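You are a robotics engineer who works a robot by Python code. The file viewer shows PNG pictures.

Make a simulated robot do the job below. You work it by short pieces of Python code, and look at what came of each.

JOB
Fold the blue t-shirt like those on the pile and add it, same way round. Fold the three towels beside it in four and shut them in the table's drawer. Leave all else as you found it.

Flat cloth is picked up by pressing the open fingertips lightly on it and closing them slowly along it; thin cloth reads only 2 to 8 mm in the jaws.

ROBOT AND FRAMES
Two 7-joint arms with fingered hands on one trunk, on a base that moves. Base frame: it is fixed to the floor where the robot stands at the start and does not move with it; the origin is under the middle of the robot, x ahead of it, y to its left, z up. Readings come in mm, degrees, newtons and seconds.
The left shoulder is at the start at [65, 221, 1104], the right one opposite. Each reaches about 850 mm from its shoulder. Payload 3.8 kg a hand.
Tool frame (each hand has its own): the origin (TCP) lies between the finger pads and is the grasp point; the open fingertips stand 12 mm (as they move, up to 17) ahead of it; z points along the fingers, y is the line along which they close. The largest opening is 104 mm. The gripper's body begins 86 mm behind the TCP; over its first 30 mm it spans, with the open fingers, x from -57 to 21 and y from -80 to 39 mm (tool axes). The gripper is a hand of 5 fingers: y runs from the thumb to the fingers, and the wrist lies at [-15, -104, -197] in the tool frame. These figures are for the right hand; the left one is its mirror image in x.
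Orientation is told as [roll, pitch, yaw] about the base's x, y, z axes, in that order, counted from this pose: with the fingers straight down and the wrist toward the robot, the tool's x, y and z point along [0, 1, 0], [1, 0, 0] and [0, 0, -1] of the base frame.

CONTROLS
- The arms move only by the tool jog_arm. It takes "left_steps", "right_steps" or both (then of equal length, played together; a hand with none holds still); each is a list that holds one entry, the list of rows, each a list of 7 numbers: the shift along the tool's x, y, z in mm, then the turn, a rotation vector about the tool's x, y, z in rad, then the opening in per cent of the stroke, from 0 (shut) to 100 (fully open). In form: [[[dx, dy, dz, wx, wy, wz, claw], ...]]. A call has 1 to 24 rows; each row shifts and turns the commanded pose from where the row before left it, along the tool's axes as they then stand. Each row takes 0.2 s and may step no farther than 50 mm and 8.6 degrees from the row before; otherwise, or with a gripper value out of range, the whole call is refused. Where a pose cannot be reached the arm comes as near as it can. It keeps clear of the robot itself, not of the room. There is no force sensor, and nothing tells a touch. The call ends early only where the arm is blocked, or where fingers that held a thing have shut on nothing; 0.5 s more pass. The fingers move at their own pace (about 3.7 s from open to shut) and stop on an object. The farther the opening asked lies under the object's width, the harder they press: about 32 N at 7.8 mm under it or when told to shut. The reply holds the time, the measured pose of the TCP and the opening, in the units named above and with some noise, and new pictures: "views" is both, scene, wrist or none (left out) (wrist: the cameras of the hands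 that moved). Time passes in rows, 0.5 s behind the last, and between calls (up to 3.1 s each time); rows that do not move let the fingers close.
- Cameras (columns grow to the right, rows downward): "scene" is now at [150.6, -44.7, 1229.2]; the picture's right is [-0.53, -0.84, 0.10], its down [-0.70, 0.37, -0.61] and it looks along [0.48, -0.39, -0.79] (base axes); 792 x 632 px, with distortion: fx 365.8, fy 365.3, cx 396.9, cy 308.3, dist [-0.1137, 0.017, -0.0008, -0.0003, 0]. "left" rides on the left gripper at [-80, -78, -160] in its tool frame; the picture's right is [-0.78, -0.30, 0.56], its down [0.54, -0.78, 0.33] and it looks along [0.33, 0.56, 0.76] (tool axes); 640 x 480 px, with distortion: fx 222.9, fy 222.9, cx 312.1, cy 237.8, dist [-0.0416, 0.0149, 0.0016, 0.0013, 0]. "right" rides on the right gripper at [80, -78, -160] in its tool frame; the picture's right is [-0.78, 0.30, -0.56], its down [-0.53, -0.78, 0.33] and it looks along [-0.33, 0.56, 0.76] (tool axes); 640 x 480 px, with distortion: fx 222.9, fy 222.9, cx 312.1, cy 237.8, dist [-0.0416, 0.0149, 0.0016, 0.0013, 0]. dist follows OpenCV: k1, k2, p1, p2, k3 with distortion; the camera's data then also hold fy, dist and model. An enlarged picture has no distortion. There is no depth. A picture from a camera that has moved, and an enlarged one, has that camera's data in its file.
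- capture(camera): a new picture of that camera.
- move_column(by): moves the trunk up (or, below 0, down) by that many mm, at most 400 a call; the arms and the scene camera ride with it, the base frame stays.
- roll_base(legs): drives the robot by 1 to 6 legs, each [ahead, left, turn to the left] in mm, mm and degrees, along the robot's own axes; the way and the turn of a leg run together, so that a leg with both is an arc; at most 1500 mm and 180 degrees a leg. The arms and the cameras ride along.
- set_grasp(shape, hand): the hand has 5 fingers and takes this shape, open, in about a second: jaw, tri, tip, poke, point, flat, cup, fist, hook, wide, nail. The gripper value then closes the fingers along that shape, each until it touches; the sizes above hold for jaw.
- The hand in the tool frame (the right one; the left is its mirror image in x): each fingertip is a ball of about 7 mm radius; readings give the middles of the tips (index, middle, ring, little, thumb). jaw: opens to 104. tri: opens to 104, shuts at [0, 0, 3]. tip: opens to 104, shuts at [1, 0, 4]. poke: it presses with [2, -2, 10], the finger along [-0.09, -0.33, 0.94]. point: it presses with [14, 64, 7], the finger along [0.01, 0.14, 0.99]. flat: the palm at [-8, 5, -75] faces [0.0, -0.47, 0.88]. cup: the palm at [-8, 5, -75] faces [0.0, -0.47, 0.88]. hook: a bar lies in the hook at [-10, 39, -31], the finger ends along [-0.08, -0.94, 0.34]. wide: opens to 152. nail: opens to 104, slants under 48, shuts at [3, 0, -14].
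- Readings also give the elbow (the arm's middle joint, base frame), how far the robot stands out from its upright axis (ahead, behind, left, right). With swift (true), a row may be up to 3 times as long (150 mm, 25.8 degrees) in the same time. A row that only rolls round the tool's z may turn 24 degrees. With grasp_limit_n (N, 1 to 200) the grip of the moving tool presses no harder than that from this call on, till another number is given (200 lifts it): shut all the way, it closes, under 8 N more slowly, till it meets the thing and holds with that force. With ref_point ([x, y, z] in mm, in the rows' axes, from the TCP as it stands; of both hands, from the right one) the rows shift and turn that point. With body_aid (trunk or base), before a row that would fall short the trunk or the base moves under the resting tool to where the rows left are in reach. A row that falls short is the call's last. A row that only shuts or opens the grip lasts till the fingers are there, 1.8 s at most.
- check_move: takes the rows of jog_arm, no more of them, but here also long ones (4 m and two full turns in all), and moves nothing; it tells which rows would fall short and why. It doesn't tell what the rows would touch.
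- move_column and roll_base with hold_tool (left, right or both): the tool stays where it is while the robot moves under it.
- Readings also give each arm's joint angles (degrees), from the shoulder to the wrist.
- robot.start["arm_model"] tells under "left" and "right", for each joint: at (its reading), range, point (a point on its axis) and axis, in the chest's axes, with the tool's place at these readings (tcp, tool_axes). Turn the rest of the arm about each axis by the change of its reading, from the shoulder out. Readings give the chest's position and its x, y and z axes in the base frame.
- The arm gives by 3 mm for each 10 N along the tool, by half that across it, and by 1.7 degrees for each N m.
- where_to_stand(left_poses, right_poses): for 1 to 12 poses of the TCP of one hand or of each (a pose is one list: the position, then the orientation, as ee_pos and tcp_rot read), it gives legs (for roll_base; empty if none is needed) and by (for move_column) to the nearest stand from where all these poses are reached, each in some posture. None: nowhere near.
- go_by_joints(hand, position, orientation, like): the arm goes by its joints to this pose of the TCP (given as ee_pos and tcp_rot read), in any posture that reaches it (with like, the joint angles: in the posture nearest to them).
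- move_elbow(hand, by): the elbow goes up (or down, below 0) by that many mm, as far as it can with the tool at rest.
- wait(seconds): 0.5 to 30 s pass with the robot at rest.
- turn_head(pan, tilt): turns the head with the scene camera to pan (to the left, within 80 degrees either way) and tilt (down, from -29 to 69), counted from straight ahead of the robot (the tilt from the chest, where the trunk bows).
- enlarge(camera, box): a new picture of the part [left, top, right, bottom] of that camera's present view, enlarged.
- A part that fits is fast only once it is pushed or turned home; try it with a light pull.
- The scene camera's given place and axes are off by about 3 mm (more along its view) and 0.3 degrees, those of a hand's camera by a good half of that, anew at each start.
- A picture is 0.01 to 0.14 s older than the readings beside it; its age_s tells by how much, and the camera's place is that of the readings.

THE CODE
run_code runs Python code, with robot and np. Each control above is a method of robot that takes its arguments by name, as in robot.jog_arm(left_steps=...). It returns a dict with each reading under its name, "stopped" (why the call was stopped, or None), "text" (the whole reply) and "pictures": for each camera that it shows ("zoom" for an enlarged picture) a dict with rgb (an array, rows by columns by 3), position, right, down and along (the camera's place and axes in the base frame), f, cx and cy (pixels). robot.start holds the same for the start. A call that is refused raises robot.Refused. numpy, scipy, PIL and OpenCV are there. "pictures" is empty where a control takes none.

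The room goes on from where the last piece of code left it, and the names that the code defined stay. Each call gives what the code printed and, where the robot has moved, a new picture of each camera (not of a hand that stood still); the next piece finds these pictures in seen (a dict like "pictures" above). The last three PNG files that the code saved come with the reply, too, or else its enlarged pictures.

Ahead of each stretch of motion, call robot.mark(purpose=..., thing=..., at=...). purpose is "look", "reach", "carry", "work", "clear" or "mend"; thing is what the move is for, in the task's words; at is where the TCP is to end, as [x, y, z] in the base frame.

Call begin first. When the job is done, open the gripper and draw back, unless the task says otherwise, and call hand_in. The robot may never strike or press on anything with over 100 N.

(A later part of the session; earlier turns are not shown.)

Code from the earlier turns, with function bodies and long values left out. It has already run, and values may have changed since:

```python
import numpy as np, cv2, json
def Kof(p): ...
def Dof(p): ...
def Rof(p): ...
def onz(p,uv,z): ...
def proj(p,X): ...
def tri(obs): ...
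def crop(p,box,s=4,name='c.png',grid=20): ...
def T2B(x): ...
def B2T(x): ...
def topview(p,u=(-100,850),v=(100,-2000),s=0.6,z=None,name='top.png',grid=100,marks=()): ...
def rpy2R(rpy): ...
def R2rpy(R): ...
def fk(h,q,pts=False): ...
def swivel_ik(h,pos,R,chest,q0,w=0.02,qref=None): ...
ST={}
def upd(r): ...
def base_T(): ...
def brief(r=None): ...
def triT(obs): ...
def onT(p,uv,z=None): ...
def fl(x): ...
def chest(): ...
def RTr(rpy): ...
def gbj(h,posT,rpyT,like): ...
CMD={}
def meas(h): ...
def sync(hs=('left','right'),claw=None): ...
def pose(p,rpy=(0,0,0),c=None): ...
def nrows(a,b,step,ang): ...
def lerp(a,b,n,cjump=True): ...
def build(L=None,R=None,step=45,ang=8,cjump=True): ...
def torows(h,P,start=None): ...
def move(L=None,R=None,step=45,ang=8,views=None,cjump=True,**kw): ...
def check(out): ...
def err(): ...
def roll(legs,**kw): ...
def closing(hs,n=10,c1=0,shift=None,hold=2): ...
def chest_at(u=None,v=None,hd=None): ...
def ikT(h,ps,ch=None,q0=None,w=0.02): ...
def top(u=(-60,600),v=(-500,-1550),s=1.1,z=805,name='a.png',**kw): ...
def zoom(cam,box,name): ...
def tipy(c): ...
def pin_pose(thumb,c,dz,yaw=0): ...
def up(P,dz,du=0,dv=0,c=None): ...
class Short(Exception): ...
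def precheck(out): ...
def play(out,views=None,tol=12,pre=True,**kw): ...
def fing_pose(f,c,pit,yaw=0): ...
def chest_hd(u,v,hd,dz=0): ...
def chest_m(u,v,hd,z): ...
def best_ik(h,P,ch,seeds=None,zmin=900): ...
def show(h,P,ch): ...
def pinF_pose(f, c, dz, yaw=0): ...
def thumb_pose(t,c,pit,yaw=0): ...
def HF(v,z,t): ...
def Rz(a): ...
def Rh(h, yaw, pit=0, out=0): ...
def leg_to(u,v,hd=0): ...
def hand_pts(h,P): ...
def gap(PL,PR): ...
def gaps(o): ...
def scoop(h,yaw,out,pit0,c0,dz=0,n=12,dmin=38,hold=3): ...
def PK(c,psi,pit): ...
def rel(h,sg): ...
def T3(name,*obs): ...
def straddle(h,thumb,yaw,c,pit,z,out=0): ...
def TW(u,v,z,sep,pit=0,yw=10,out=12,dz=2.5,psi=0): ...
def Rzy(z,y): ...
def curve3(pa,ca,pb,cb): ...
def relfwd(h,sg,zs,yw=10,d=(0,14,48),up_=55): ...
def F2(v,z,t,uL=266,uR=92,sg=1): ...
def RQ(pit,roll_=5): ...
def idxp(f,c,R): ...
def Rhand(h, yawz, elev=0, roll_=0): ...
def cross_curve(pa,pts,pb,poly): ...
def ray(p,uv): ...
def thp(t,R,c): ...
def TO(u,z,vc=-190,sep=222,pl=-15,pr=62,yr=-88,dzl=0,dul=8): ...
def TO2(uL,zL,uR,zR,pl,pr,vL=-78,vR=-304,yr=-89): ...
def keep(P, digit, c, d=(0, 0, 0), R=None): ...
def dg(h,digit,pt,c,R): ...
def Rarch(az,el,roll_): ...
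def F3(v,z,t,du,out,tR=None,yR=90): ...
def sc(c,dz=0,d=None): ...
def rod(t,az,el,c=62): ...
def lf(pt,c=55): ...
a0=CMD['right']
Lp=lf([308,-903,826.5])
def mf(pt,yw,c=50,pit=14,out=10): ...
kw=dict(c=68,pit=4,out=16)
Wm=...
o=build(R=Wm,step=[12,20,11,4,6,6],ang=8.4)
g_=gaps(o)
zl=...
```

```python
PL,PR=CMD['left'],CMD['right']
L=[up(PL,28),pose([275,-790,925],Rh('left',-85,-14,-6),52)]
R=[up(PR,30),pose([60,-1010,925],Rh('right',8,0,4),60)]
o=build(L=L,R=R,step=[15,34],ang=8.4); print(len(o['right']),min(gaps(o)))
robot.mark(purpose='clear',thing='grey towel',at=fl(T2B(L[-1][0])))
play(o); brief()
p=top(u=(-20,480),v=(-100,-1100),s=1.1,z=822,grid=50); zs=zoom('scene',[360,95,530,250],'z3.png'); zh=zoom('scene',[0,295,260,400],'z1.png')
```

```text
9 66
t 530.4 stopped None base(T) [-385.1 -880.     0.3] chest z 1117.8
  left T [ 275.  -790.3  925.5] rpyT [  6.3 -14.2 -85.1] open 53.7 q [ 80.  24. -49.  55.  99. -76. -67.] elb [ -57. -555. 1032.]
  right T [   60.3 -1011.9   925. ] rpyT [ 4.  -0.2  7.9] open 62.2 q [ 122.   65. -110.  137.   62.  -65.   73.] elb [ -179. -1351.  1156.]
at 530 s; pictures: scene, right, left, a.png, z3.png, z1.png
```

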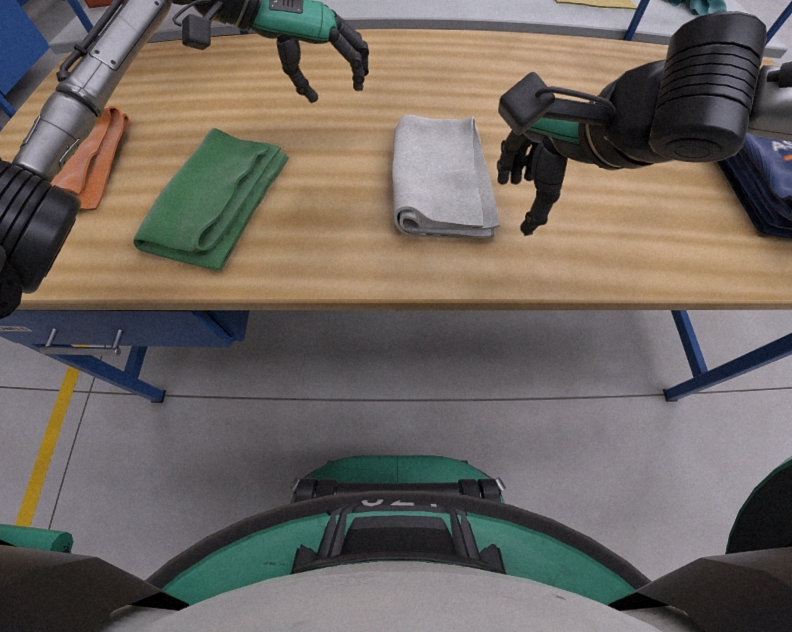

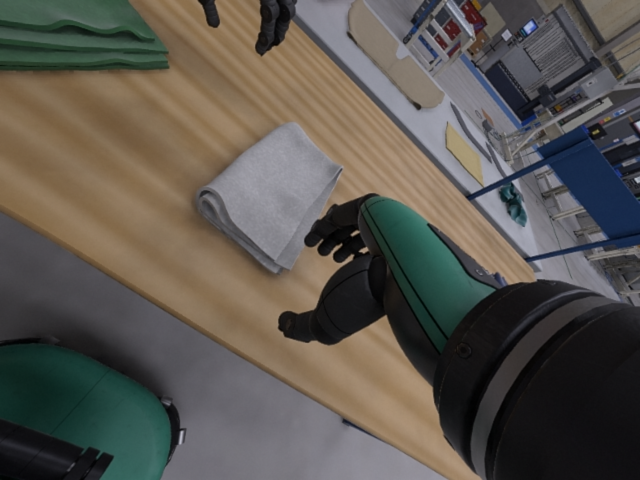

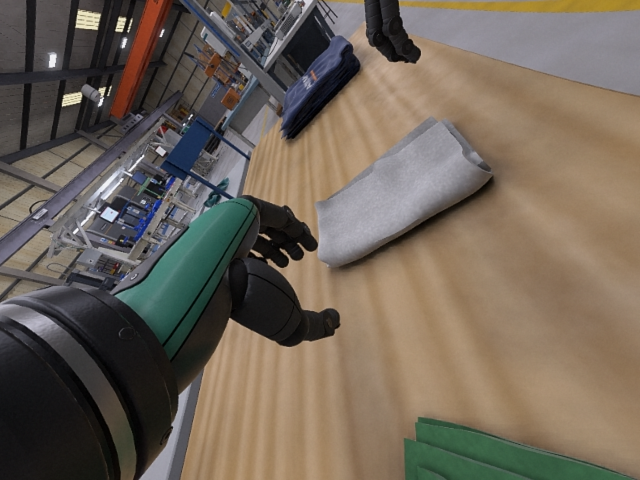

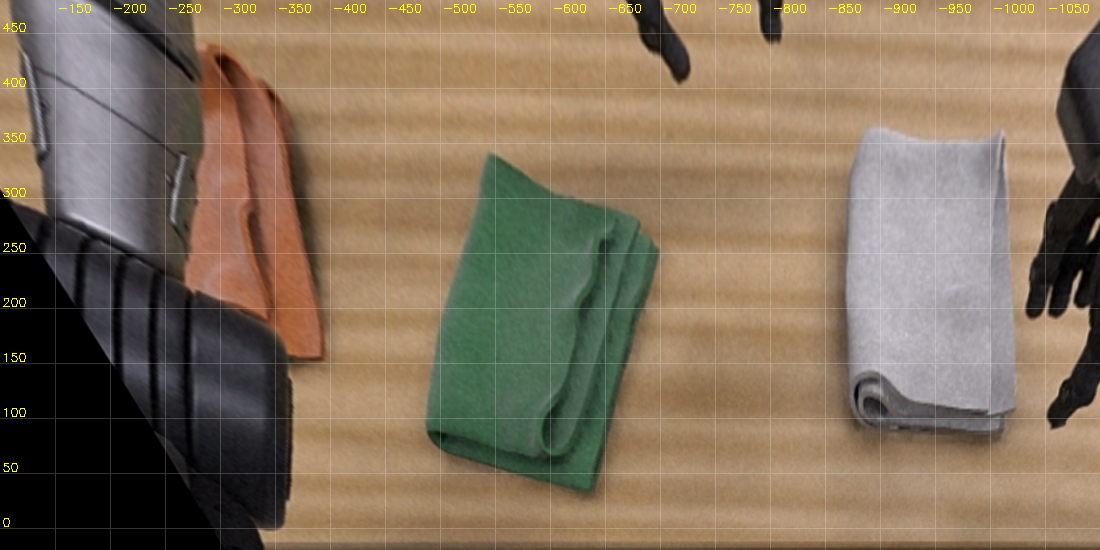

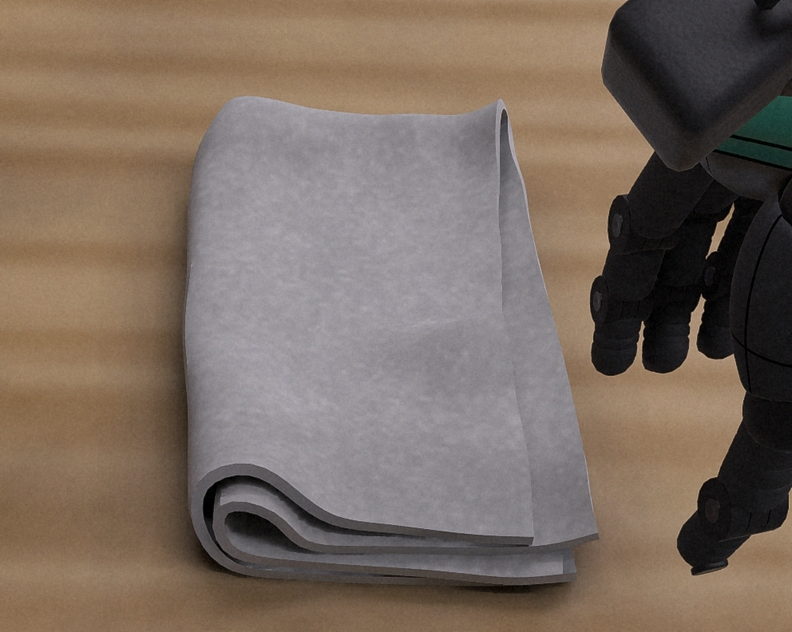

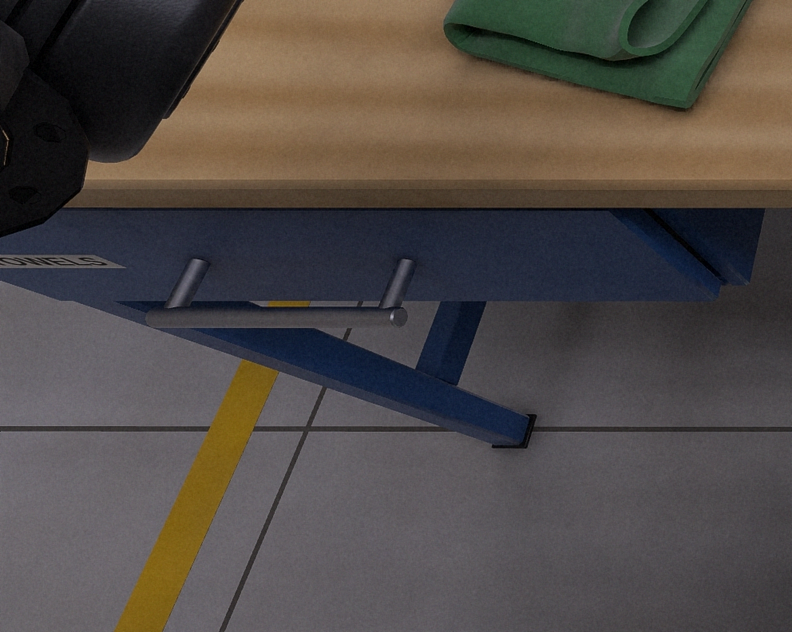

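```python
brief()
print(base_T())
r=robot.capture(camera='scene')
from PIL import Image
Image.fromarray(r['pictures']['scene']['rgb']).save('s0.png')
```

```text
t 530.4 stopped None base(T) [-385.1 -880.     0.3] chest z 1117.8
  left T [ 275.  -790.3  925.5] rpyT [  6.3 -14.2 -85.1] open 53.7 q [ 80.  24. -49.  55.  99. -76. -67.] elb [ -57. -555. 1032.]
  right T [   60.3 -1011.9   925. ] rpyT [ 4.  -0.2  7.9] open 62.2 q [ 122.   65. -110.  137.   62.  -65.   73.] elb [ -179. -1351.  1156.]
(np.float64(-385.0869898900032), np.float64(-879.9595332840349), np.float64(0.3000000000000007))
at 530 s; pictures: s0.png
```

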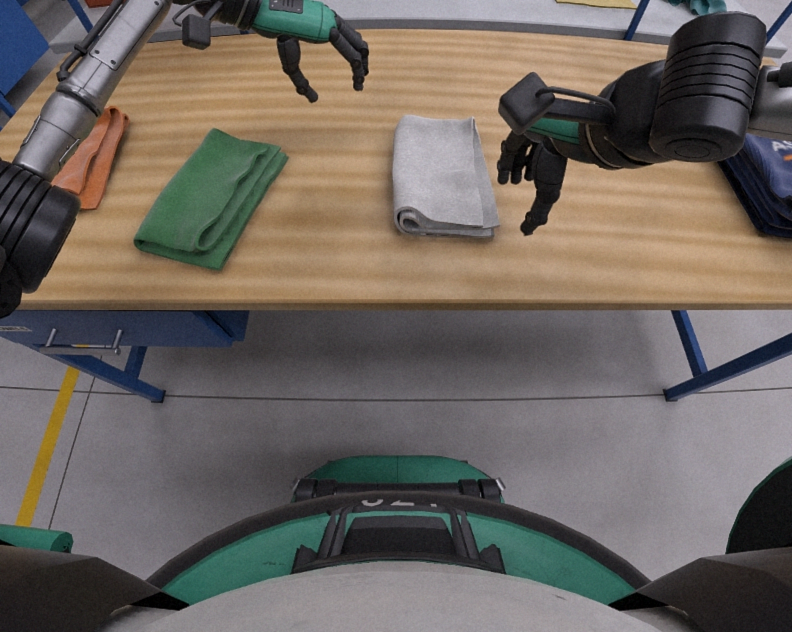

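```python
pS0=robot.capture(camera='scene')['pictures']['scene']
zh0=zoom('scene',[0,290,260,420],'zh0.png')
print(ST['last'][:1500])
ch=chest_m(-378,-320,0,1118)
for yaw in (-90,-80):
  for pit in (-15,-37):
    for out in (0,-10,-20):
        print(yaw,pit,out,end='')
        show('left',pose([285,-207,825],Rh('left',yaw,pit,out),50),ch)
```

```text
t: 530.4
left_ee_pos: [529.4, -879.7, 925.5]
left_tcp_rot: [6.3, -14.2, -108.3]
left_opening: 53.7
left_shape: jaw
left_fingertips: [[-6.3, 33.9, 4.2], [10.6, 33.9, 4.1], [28.2, 34.2, 0.7], [42.9, 36.2, -11.3], [0.2, -34.4, 3.2]]
left_joint angles: [79.8, 24.4, -48.7, 55.4, 99.2, -75.7, -67.1]
left_elbow: [317.1, -532.9, 1032.0]
right_ee_pos: [244.8, -998.8, 925.0]
right_tcp_rot: [4.0, -0.2, -15.3]
right_opening: 62.2
right_shape: jaw
right_fingertips: [[5.4, 37.9, 4.5], [-10.9, 38.1, 4.2], [-26.1, 38.2, 0.4], [-42.5, 39.8, -11.8], [0.7, -38.1, 3.4]]
right_joint angles: [122.1, 65.0, -110.0, 137.0, 61.7, -65.0, 73.1]
right_elbow: [-109.1, -1216.1, 1156.0]
left joints allow a turn about the tool's z of: [20.0, -190.0]
right joints allow a turn about the tool's z of: [110.0, -230.0]
trunk travel left (down, up): [-192.0, 264.0]
robot x, y, heading: [-112.6, -702.1, -22.9]
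stands out: [710.0, 390.0, 400.0, 540.0]
chest position: [-88.2, -709.2, 1117.8]
chest axes: [[0.9035, -0.3877, -0.1827], [0.3943, 0.919, 0.0001], [0.1679, -0.0722, 0.9832]]
head pan, tilt: [0.1, 52.1]
-90 -15 0   left [ 285. -207.  825.] [ -0. -15. -90.] margin -13 q [ 86.   9. -59.  11. 111. -83. -97.] elb [ -29.  -78. 1054.]
-90 -15 -10   left [ 285. -207.  825.] [ 10. -15. -90.] margin 43 q [  93.   27. -101.   45.  -29.   60.   82.] elb [ -47.   10. 1070.]
-90 -15 -20   left [ 285. -207.  825.] [ 20. -15. -90.] margin 54 q [ 69.  31. -53.  61. 105. -60. -87.] elb [-85.  34. 987.]
-90 -37 0   left [ 285. -207.  825.] [  0. -37. -90.] margin -88 q [  80.   13.  -49.   11.  124.  -86. -105.] elb [ -39.  -56. 1025.]
-90 -37 -10   left [ 285. -207.  825.] [ 10. -37. -90.] margin 21 q [  73.   16.  -39.   23.  117.  -81. -106.] elb [-53. -34. 998.]
-90 -37 -20   left [ 285. -207.  825.] [ 20. -37. -90.] margin 47 q [  59.   25.  -34.   49.  117.  -67. -103.] elb [-95.   8. 950.]
-80 -15 0   left [ 285. -207.  825.] [  0. -15. -80.] margin 38 q [ 75.  20. -47.  40. 100. -74. -77.] elb [ -54.  -19. 1006.]
-80 -15 -10   left [ 285. -207.  825.] [ 10. -15. -80.] margin 52 q [ 68.  29. -49.  59.  99. -63. -74.] elb [-80.  21. 985.]
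-80 -15 -20   left [ 285. -207.  825.] [ 20. -15. -80.] margin 58 q [ 65.  35. -53.  71.  97. -50. -72.] elb [-101.   51.  979.]
-80 -37 0   left [ 285. -207.  825.] [ -0. -37. -80.] margin 23 q [ 72.  16. -36.  25. 114. -79. -97.] elb [-55. -33. 994.]
-80 -37 -10   left [ 285. -207.  825.] [ 10. -37. -80.] margin 49 q [ 71.  33. -66.  51. -35.  56.  79.] elb [-86.  40. 992.]
-80 -37 -20   left [ 285. -207.  825.] [ 20. -37. -80.] margin 63 q [ 67.  40. -68.  65. -30.  41.  72.] elb [-110.   70.  988.]
at 530 s; pictures: zh0.png
```

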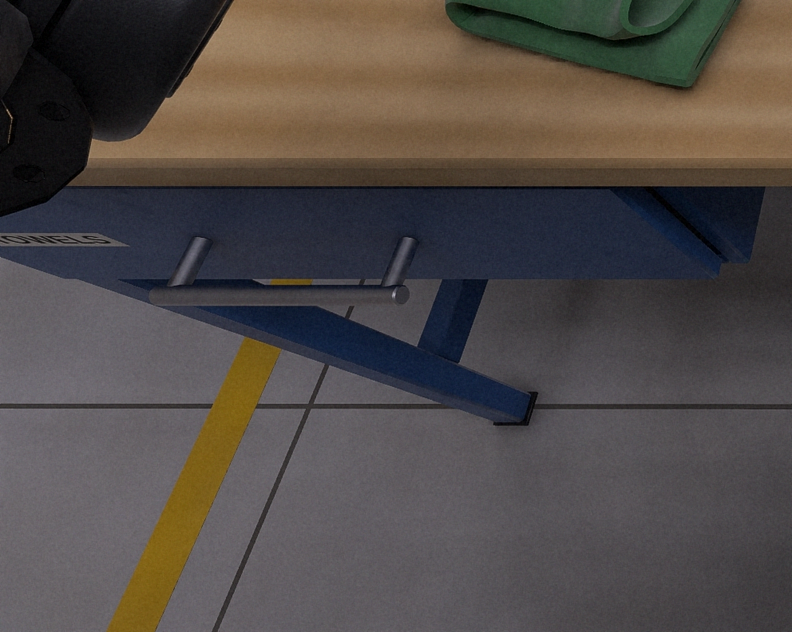

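```python
robot.mark(purpose='reach',thing='orange towel',at=fl(T2B([292,-230,925])))
lg=leg_to(-365,-320,0); print(lg)
r=roll([lg]); brief()
pS1=r['pictures']['scene']
zh1=zoom('scene',[280,280,520,440],'zh1.png')
pT=top(u=(-60,560),v=(0,-750),s=1.1,z=820,name='a.png')
```

```text
[21.552914628690097, 559.9056663661794, -0.3000000000000007]
t 533.7 stopped None base(T) [-358.4 -333.6   -0.9] chest z 1117.7
  left T [ 303.  -261.8  925.7] rpyT [  6.2 -14.1 -86.1] open 53.7 q [ 80.  24. -49.  56.  99. -76. -67.] elb [ -24.  -20. 1032.]
  right T [  84.2 -478.5  925.3] rpyT [ 4.  -0.2  6.9] open 62.2 q [ 122.   65. -110.  137.   62.  -65.   73.] elb [-161. -813. 1156.]
at 534 s; pictures: scene, right, left, zh1.png, a.png
```

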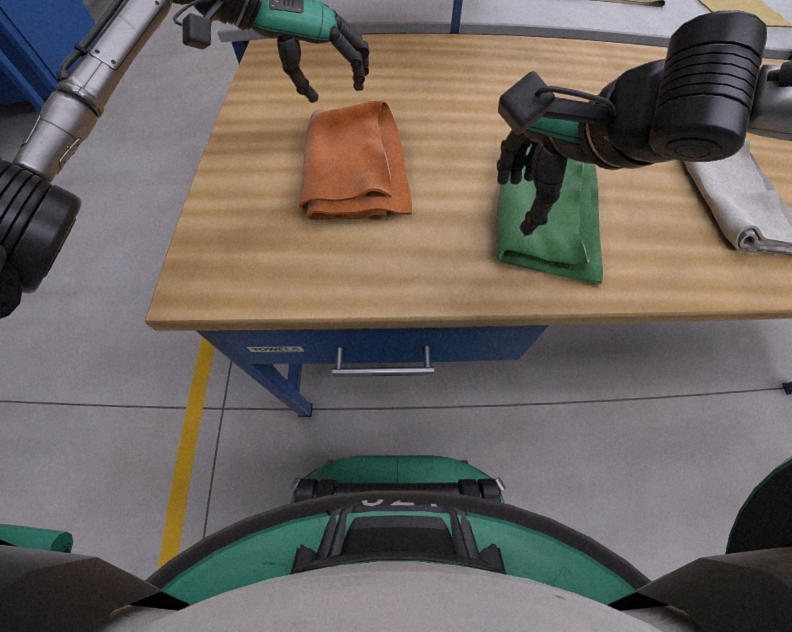

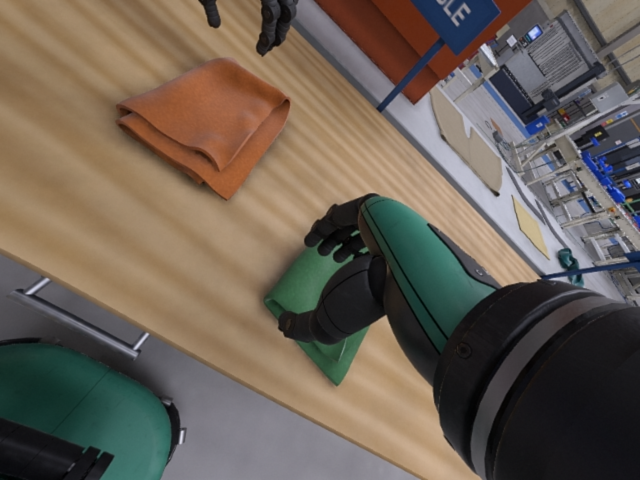

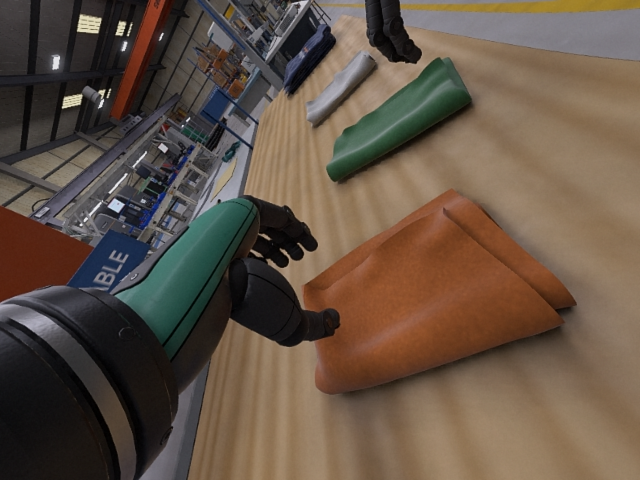

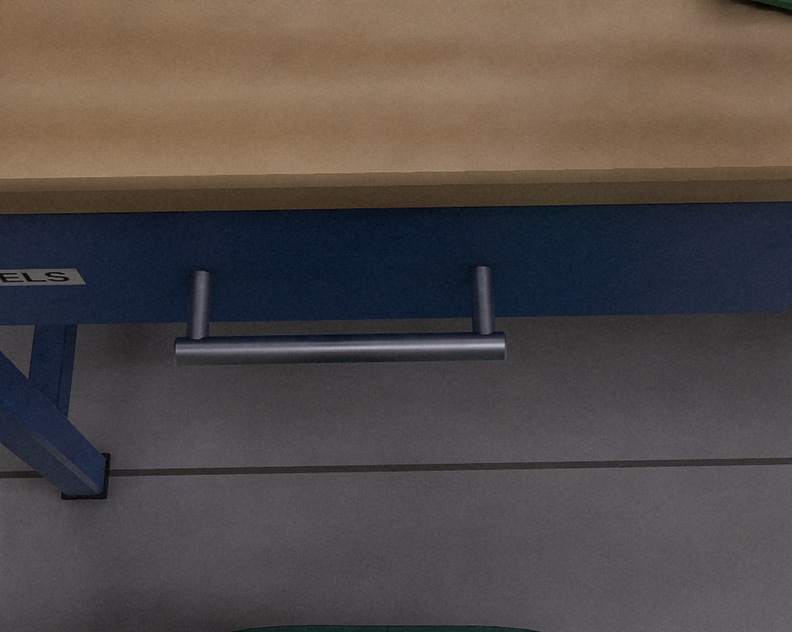

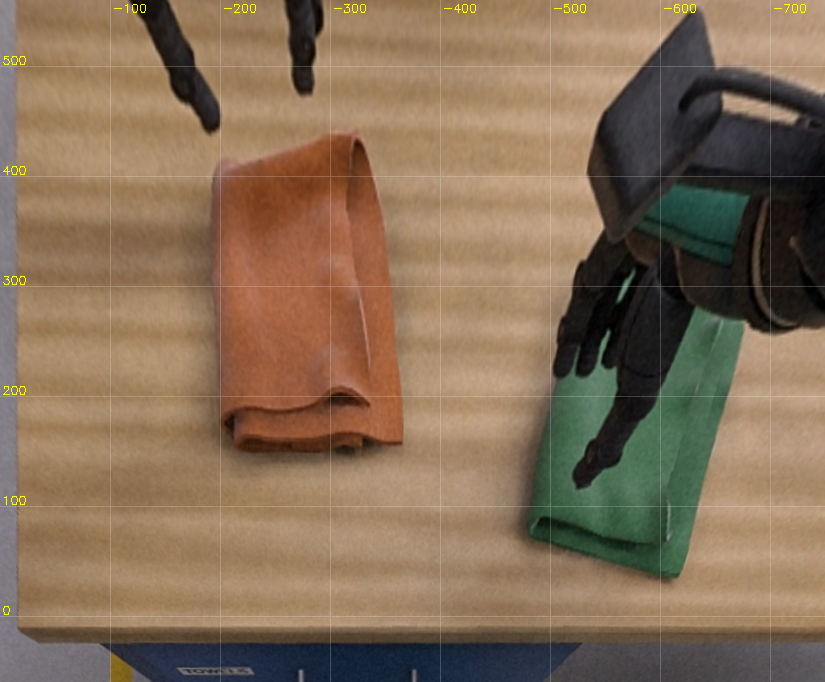

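```python
cl=seen['left']; cr=seen['right']
hR=T3('bar right end',(zh0,(400,295)),(zh1,(505,346)))
hL=T3('bar left end',(zh0,(157,296)),(zh1,(177,351)))
pR=T3('post R root',(zh0,(408,241)),(zh1,(483,270)))
pL=T3('post L root',(zh0,(201,241)),(zh1,(201,274)))
fR=T3('front lower right',(zh0,(676,279)),(zh1,(786,312)))
fR=T3('front lower right b',(zh0,(718,276)),(zh1,(786,312)))
T3('bar R (with right cam)',(zh1,(505,346)),(cr,(135,355)))
T3('bar L (with right cam)',(zh1,(177,351)),(cr,(12,293)))
zo=zoom('scene',[270,80,450,230],'zo.png')
zl=zoom('left',[280,170,600,420],'zl.png')
```

```text
bar right end [ -32.9 -399.4  673.3] [0.2 0.2]
bar left end [ -33.1 -240.5  673. ] [0.4 0.4]
post R root [   5.7 -390.8  674.1] [0.4 0.4]
post L root [   6.4 -249.8  672.6] [0.5 0.5]
front lower right [  -4.3 -553.9  630.9] [0.7 0.7]
front lower right b [   9.3 -566.6  596.8] [1.1 1.1]
bar R (with right cam) [ -35.8 -395.   686.4] [3.3 3.3]
bar L (with right cam) [ -36.4 -241.4  689.3] [2.4 2.4]
at 534 s; pictures: zo.png, zl.png
```

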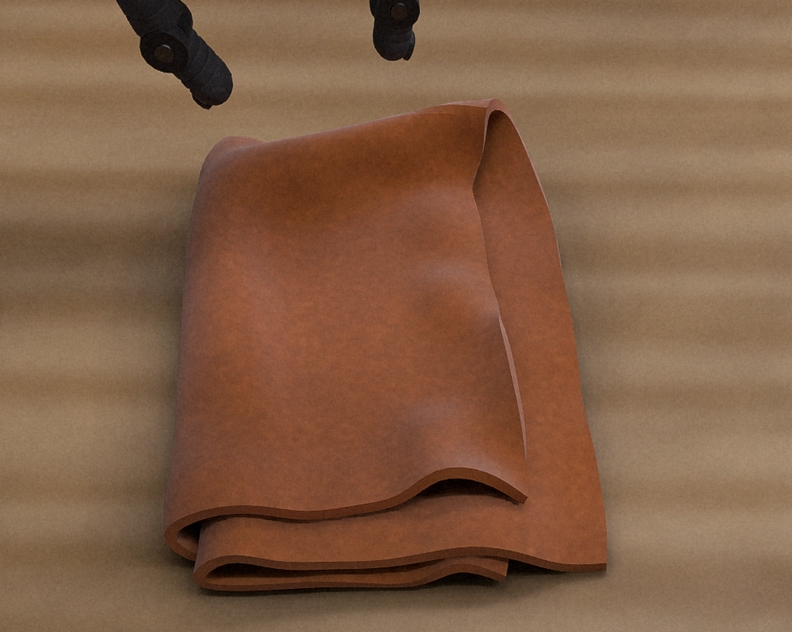

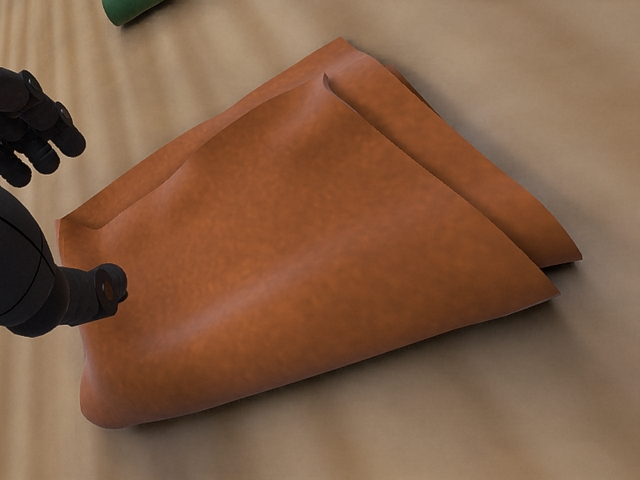

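```python
zr=zoom('right',[0,250,180,385],'zr.png')
zg1=zoom('scene',[470,200,650,340],'zg1.png')
```

```text
at 534 s; pictures: zr.png, zg1.png
```

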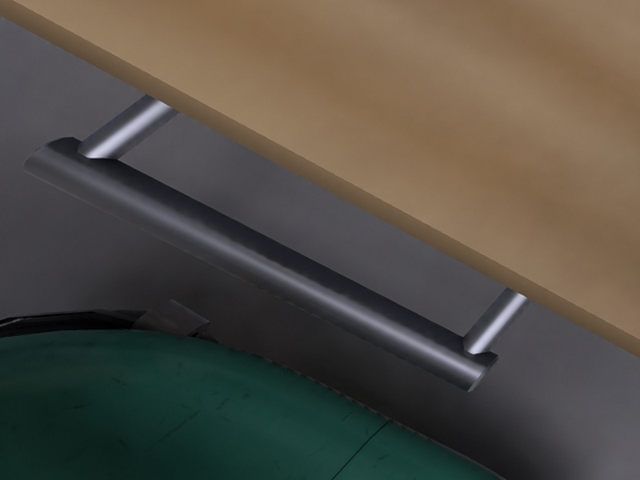

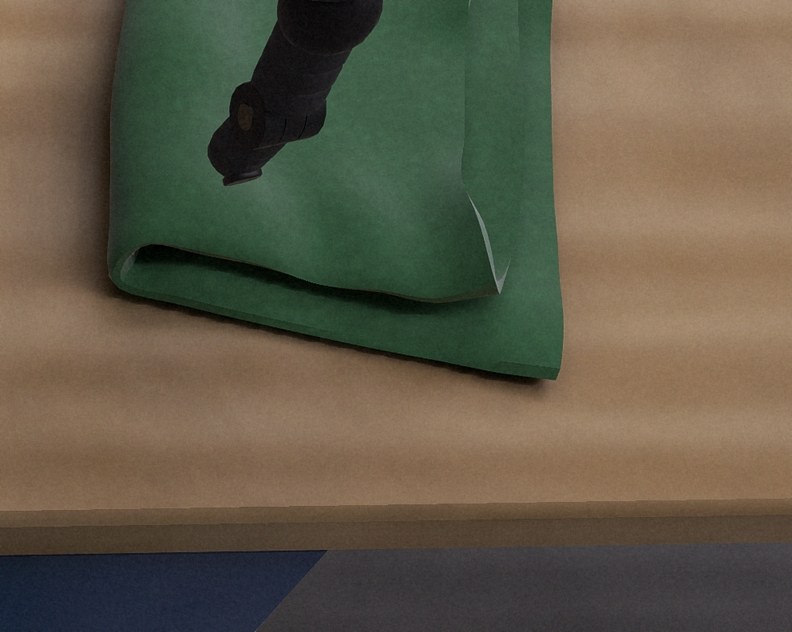

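```python
brief()
T3('bar R',(zh1,(505,346)),(zr,(484,372)))
T3('bar L',(zh1,(177,351)),(zr,(48,155)))
T3('bar R s0-r',(zh0,(400,295)),(zr,(484,372)))
T3('bar L s0-r',(zh0,(157,296)),(zr,(48,155)))
T3('green corner scene-scene',(zh0,(692,85)),(zg1,(557,377)))
for z in (673,680,687):
    print(z,onT(zh1,(505,346),z).round(),onT(zh1,(177,351),z).round(),'root',onT(zh1,(483,270),z).round(),onT(zh1,(201,274),z).round())
print('edge',onT(zh1,(400,172),805).round(),onT(zh1,(400,183),801).round(), onT(zh1,(400,208),780).round())
# orange closed edge
T3('or near outer corner',(zo,(170,530)),(zl,(558,294)))
T3('or near inner corner',(zo,(196,575)),(zl,(581,259)))
T3('or top right corner',(zo,(525,499)),(zl,(326,77)))
for uv in [(165,500),(172,400),(180,300),(192,210)]:
    print(uv,onT(zo,uv,818).round())
for uv in [(500,313),(400,346),(300,381),(200,411),(110,428)]:
    print(uv,onT(zl,uv,808).round(),onT(zl,uv,812).round())
```

```text
t 533.7 stopped None base(T) [-358.4 -333.6   -0.9] chest z 1117.7
  left T [ 303.  -261.8  925.7] rpyT [  6.2 -14.1 -86.1] open 53.7 q [ 80.  24. -49.  56.  99. -76. -67.] elb [ -24.  -20. 1032.]
  right T [  84.2 -478.5  925.3] rpyT [ 4.  -0.2  6.9] open 62.2 q [ 122.   65. -110.  137.   62.  -65.   73.] elb [-161. -813. 1156.]
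bar R [ -34.6 -396.4  681.3] [2.4 2.4]
bar L [ -35.9 -241.4  686.6] [1.7 1.7]
bar R s0-r [ -32.8 -394.4  668.8] [2. 2.]
bar L s0-r [ -34.1 -233.9  669.3] [2.8 2.8]
green corner scene-scene [  45.6 -628.9  802.3] [0. 0.]
673 [ -33. -399.  673.] [ -33. -240.  673.] root [   7. -391.  673.] [   7. -250.  673.]
680 [ -35. -399.  680.] [ -35. -242.  680.] root [   4. -390.  680.] [   4. -251.  680.]
687 [ -37. -398.  687.] [ -37. -243.  687.] root [   1. -390.  687.] [   1. -252.  687.]
edge [  -3. -348.  805.] [  -6. -348.  801.] [  -7. -348.  780.]
or near outer corner [ 173.8 -202.5  824. ] [0.7 0.7]
or near inner corner [ 159.8 -212.3  815.4] [0.1 0.1]
or top right corner [ 188.5 -336.8  823.8] [0.9 0.9]
(165, 500) [ 195. -198.  818.]
(172, 400) [ 249. -194.  818.]
(180, 300) [ 309. -192.  818.]
(192, 210) [ 367. -191.  818.]
(500, 313) [ 191. -204.  808.] [ 191. -203.  812.]
(400, 346) [ 229. -202.  808.] [ 229. -201.  812.]
(300, 381) [ 276. -198.  808.] [ 275. -198.  812.]
(200, 411) [ 334. -196.  808.] [ 332. -195.  812.]
(110, 428) [ 398. -199.  808.] [ 395. -198.  812.]
at 534 s; pictures: none, as the robot has not moved
```

```python
def scoop2(h,yaw,out,th,fi,n=12,dmin=30,hold=3,lift=0):
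    # thumb slides along the table toward the fingers, which stay on top of the packet
    th=np.array(th,float); fi=np.array(fi,float); H=fi[2]-th[2]; d0=np.linalg.norm(fi-th); c0=(d0/2-7.3)/0.52; res=[]
    for k,c in enumerate(np.linspace(c0,0,n+1)):
        d=max(2*tipy(c),dmin); Hk=H+lift*k/n; R=Rh(h,yaw,-np.degrees(np.arcsin(min(Hk/d,0.62))),out)
        t=fi.copy(); t[2]=th[2]+d*np.sin(np.arcsin(min(Hk/d,0.62)))
        res.append((t-R@[0,d/2,3.5],R,c))
    return res+[res[-1]]*hold
sc=scoop2('left',-88,-8,[280,-177,813],[282.4,-247,833],dmin=33)
for P in sc: print(P[0].round(),R2rpy(P[1]).round(),round(P[2]))
P0=sc[0]
o=build(L=[up(P0,45),P0],step=[35,15])
o['left']+=sc[1:]
Pl=(np.array([250,-275,985.]),Rh('left',-85,-25,-8),0)
cur=sc[-1]
o['left']+=lerp(cur,(cur[0]+[0,-25,70],cur[1],0),4,True)
o['left']+=lerp(o['left'][-1],Pl,4,True)
print(precheck(o)); print(min(gaps(o)))
```

```text
[ 281. -211.  826.] [  8. -16. -88.] 56
[ 281. -214.  826.] [  8. -17. -88.] 51
[ 281. -216.  826.] [  8. -18. -88.] 47
[ 281. -218.  826.] [  8. -20. -88.] 42
[ 281. -221.  826.] [  8. -22. -88.] 37
[ 281. -223.  826.] [  8. -24. -88.] 33
[ 281. -226.  826.] [  8. -27. -88.] 28
[ 281. -229.  826.] [  8. -31. -88.] 23
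[ 281. -231.  826.] [  8. -36. -88.] 19
[ 281. -232.  826.] [  8. -37. -88.] 14
[ 281. -232.  826.] [  8. -37. -88.] 9
[ 281. -232.  826.] [  8. -37. -88.] 5
[ 281. -232.  826.] [  8. -37. -88.] 0
[ 281. -232.  826.] [  8. -37. -88.] 0
[ 281. -232.  826.] [  8. -37. -88.] 0
[ 281. -232.  826.] [  8. -37. -88.] 0
(True, 'every row is in reach\nleft fingertips at the last pose, as now bent (base frame): [[694.0, -425.0, 995.0], [710.0, -430.0, 997.0], [726.0, -433.0, 1003.0], [740.0, -433.0, 1017.0], [719.0, -368.0, 968.0]]')
207
at 534 s; pictures: scene
```

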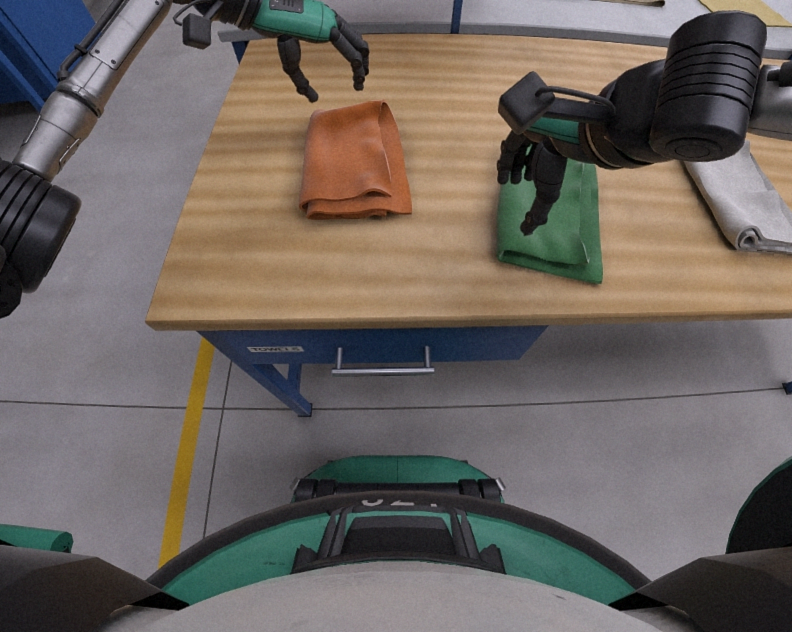

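```python
robot.mark(purpose='reach',thing='orange towel',at=fl(T2B(P0[0])))
move(L=[up(P0,45),P0],step=[35,15]); brief()
z1=zoom('scene',[270,80,450,230],'z1.png')
z2=zoom('left',[220,200,440,365],'z2.png')
```

```text
t 535.5 stopped None base(T) [-358.4 -333.3   -0.8] chest z 1117.6
  left T [ 280.6 -210.4  825.7] rpyT [  7.9 -16.  -88. ] open 57.8 q [ 66.  30. -45.  59. 101. -72. -80.] elb [-60.  11. 980.]
  right T [  84.3 -477.7  925.6] rpyT [ 4.  -0.2  6.9] open 62.2 q [ 122.   65. -110.  137.   62.  -65.   73.] elb [-161. -813. 1156.]
at 535 s; pictures: scene, left, z1.png, z2.png
```

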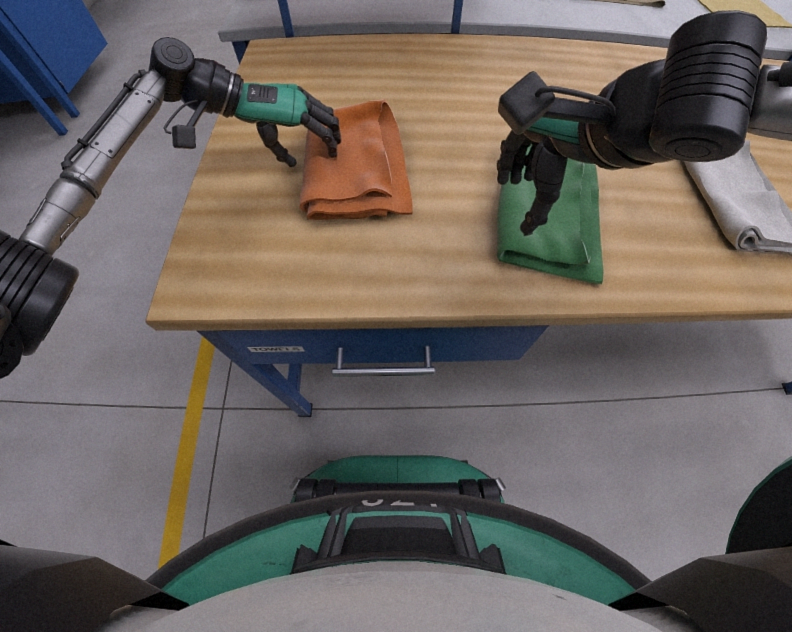

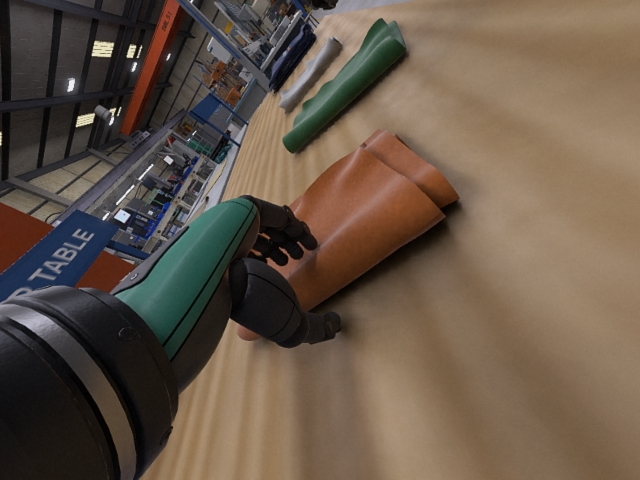

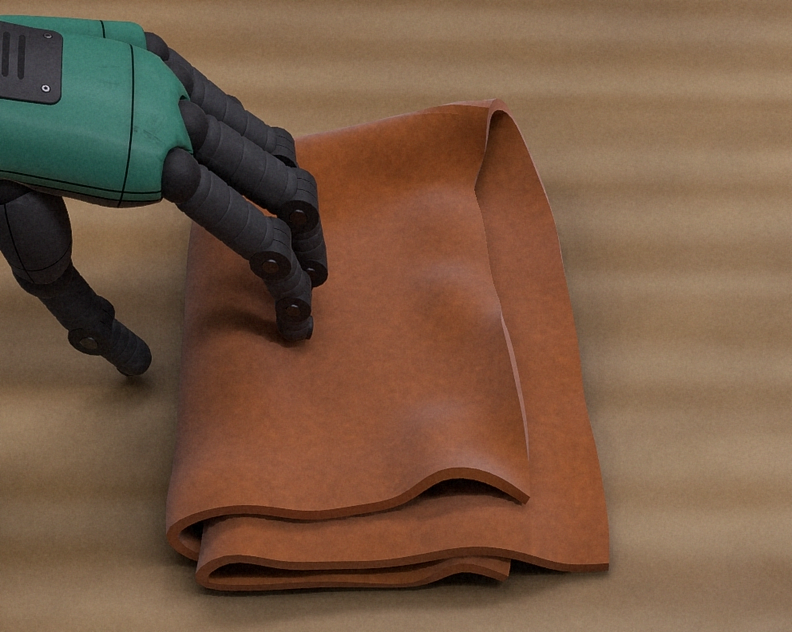

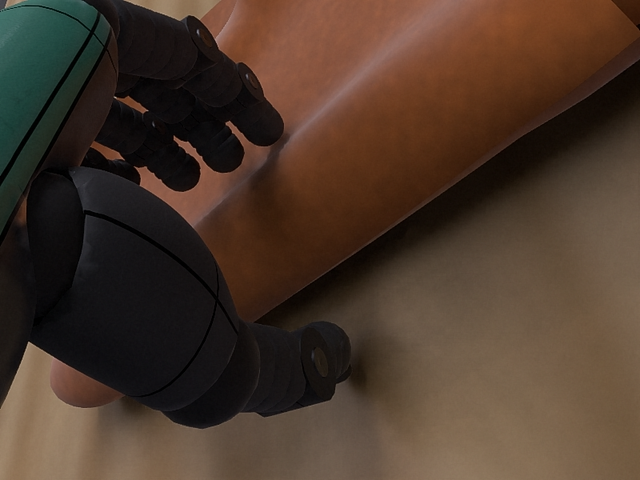

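```python
robot.mark(purpose='reach',thing='orange towel',at=fl(T2B(sc[-1][0])))
play({'left':[(p+[0,0,-1.0],R,c) for p,R,c in sc[1:]]},grasp_limit_n=15); brief()
z1=zoom('scene',[270,80,450,230],'z1.png')
z2=zoom('left',[220,180,440,345],'z2.png')
```

```text
t 538.9 stopped None base(T) [-358.4 -333.3   -0.8] chest z 1117.6
  left T [ 281.2 -230.7  825.4] rpyT [  7.9 -37.3 -87.8] open 13.9 q [ 60.  25. -34.  48. 115. -75. -94.] elb [-66. -11. 953.]
  right T [  84.2 -477.7  925.6] rpyT [ 4.  -0.2  6.9] open 62.2 q [ 122.   65. -110.  137.   62.  -65.   73.] elb [-161. -813. 1156.]
at 539 s; pictures: scene, left, z1.png, z2.png
```

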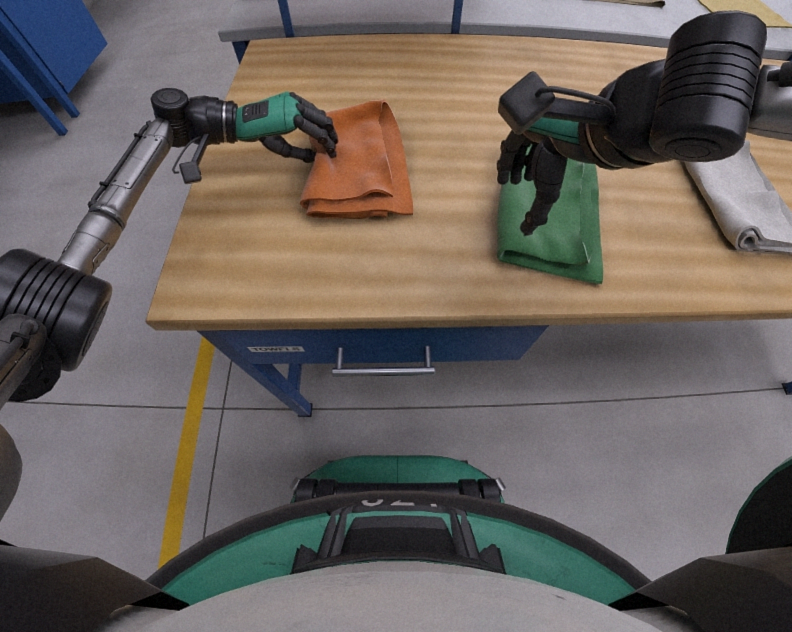

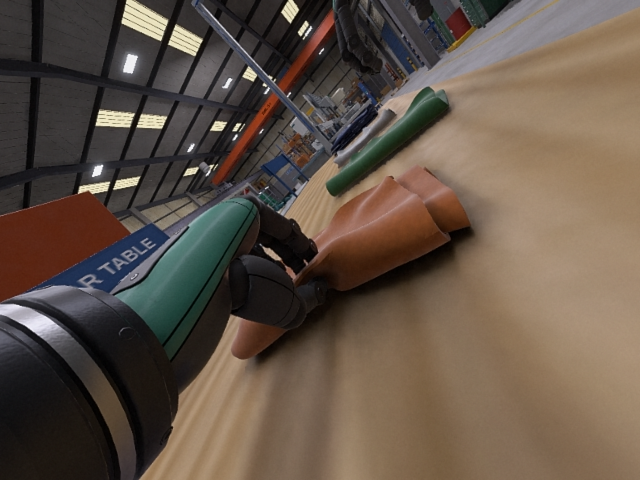

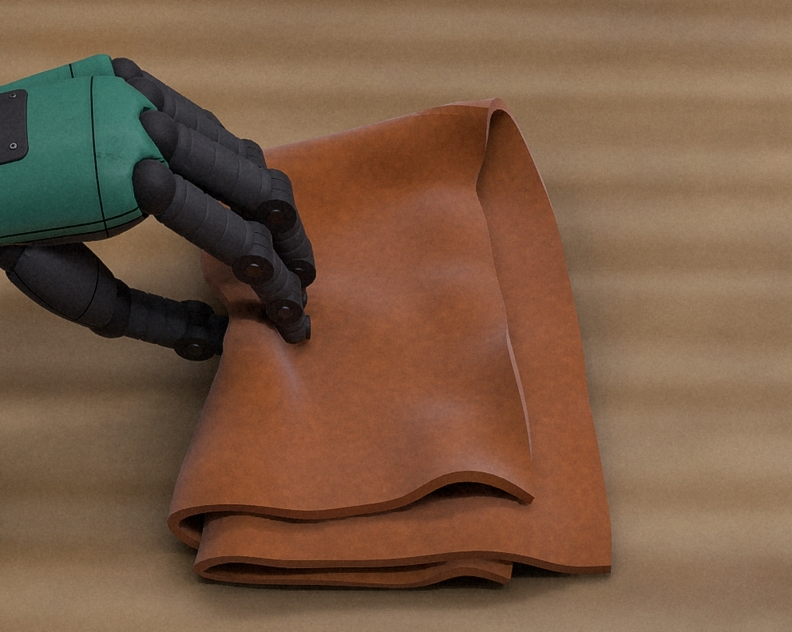

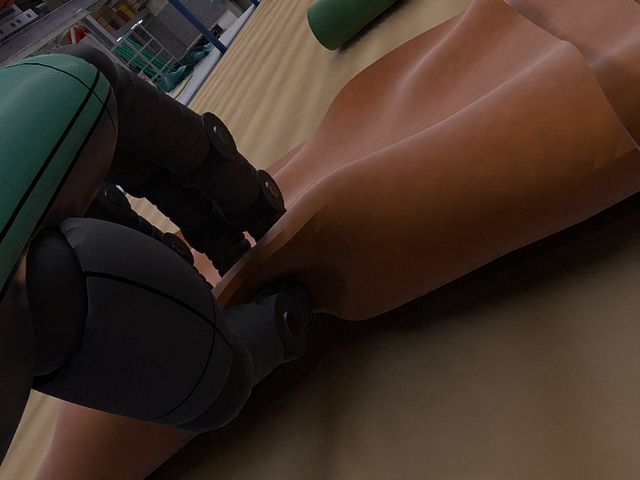

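```python
cur=CMD['left']
Pl=(np.array([255,-275,990.]),Rh('left',-85,-30,-4),0)
robot.mark(purpose='carry',thing='orange towel',at=fl(T2B(Pl[0])))
move(L=[(cur[0]+[0,-25,70],cur[1],0),Pl],step=[20,30]); brief()
z1=zoom('scene',[230,0,490,208],'z1.png')
zr_=robot.capture(camera='right')['pictures']['right']; Image.fromarray(zr_['rgb']).save('z2.png')
```

```text
t 541.0 stopped None base(T) [-358.4 -333.3   -0.8] chest z 1118.0
  left T [ 254.7 -273.9  989.8] rpyT [  4.  -30.2 -85.1] open 8.8 q [ 71.  33. -40.  74. 110. -71. -60.] elb [ -54.   22. 1005.]
  right T [  84.2 -477.8  925.5] rpyT [ 4.  -0.2  6.9] open 62.2 q [ 122.   65. -110.  137.   62.  -65.   73.] elb [-161. -813. 1156.]
at 541 s; pictures: scene, left, z1.png, z2.png
```

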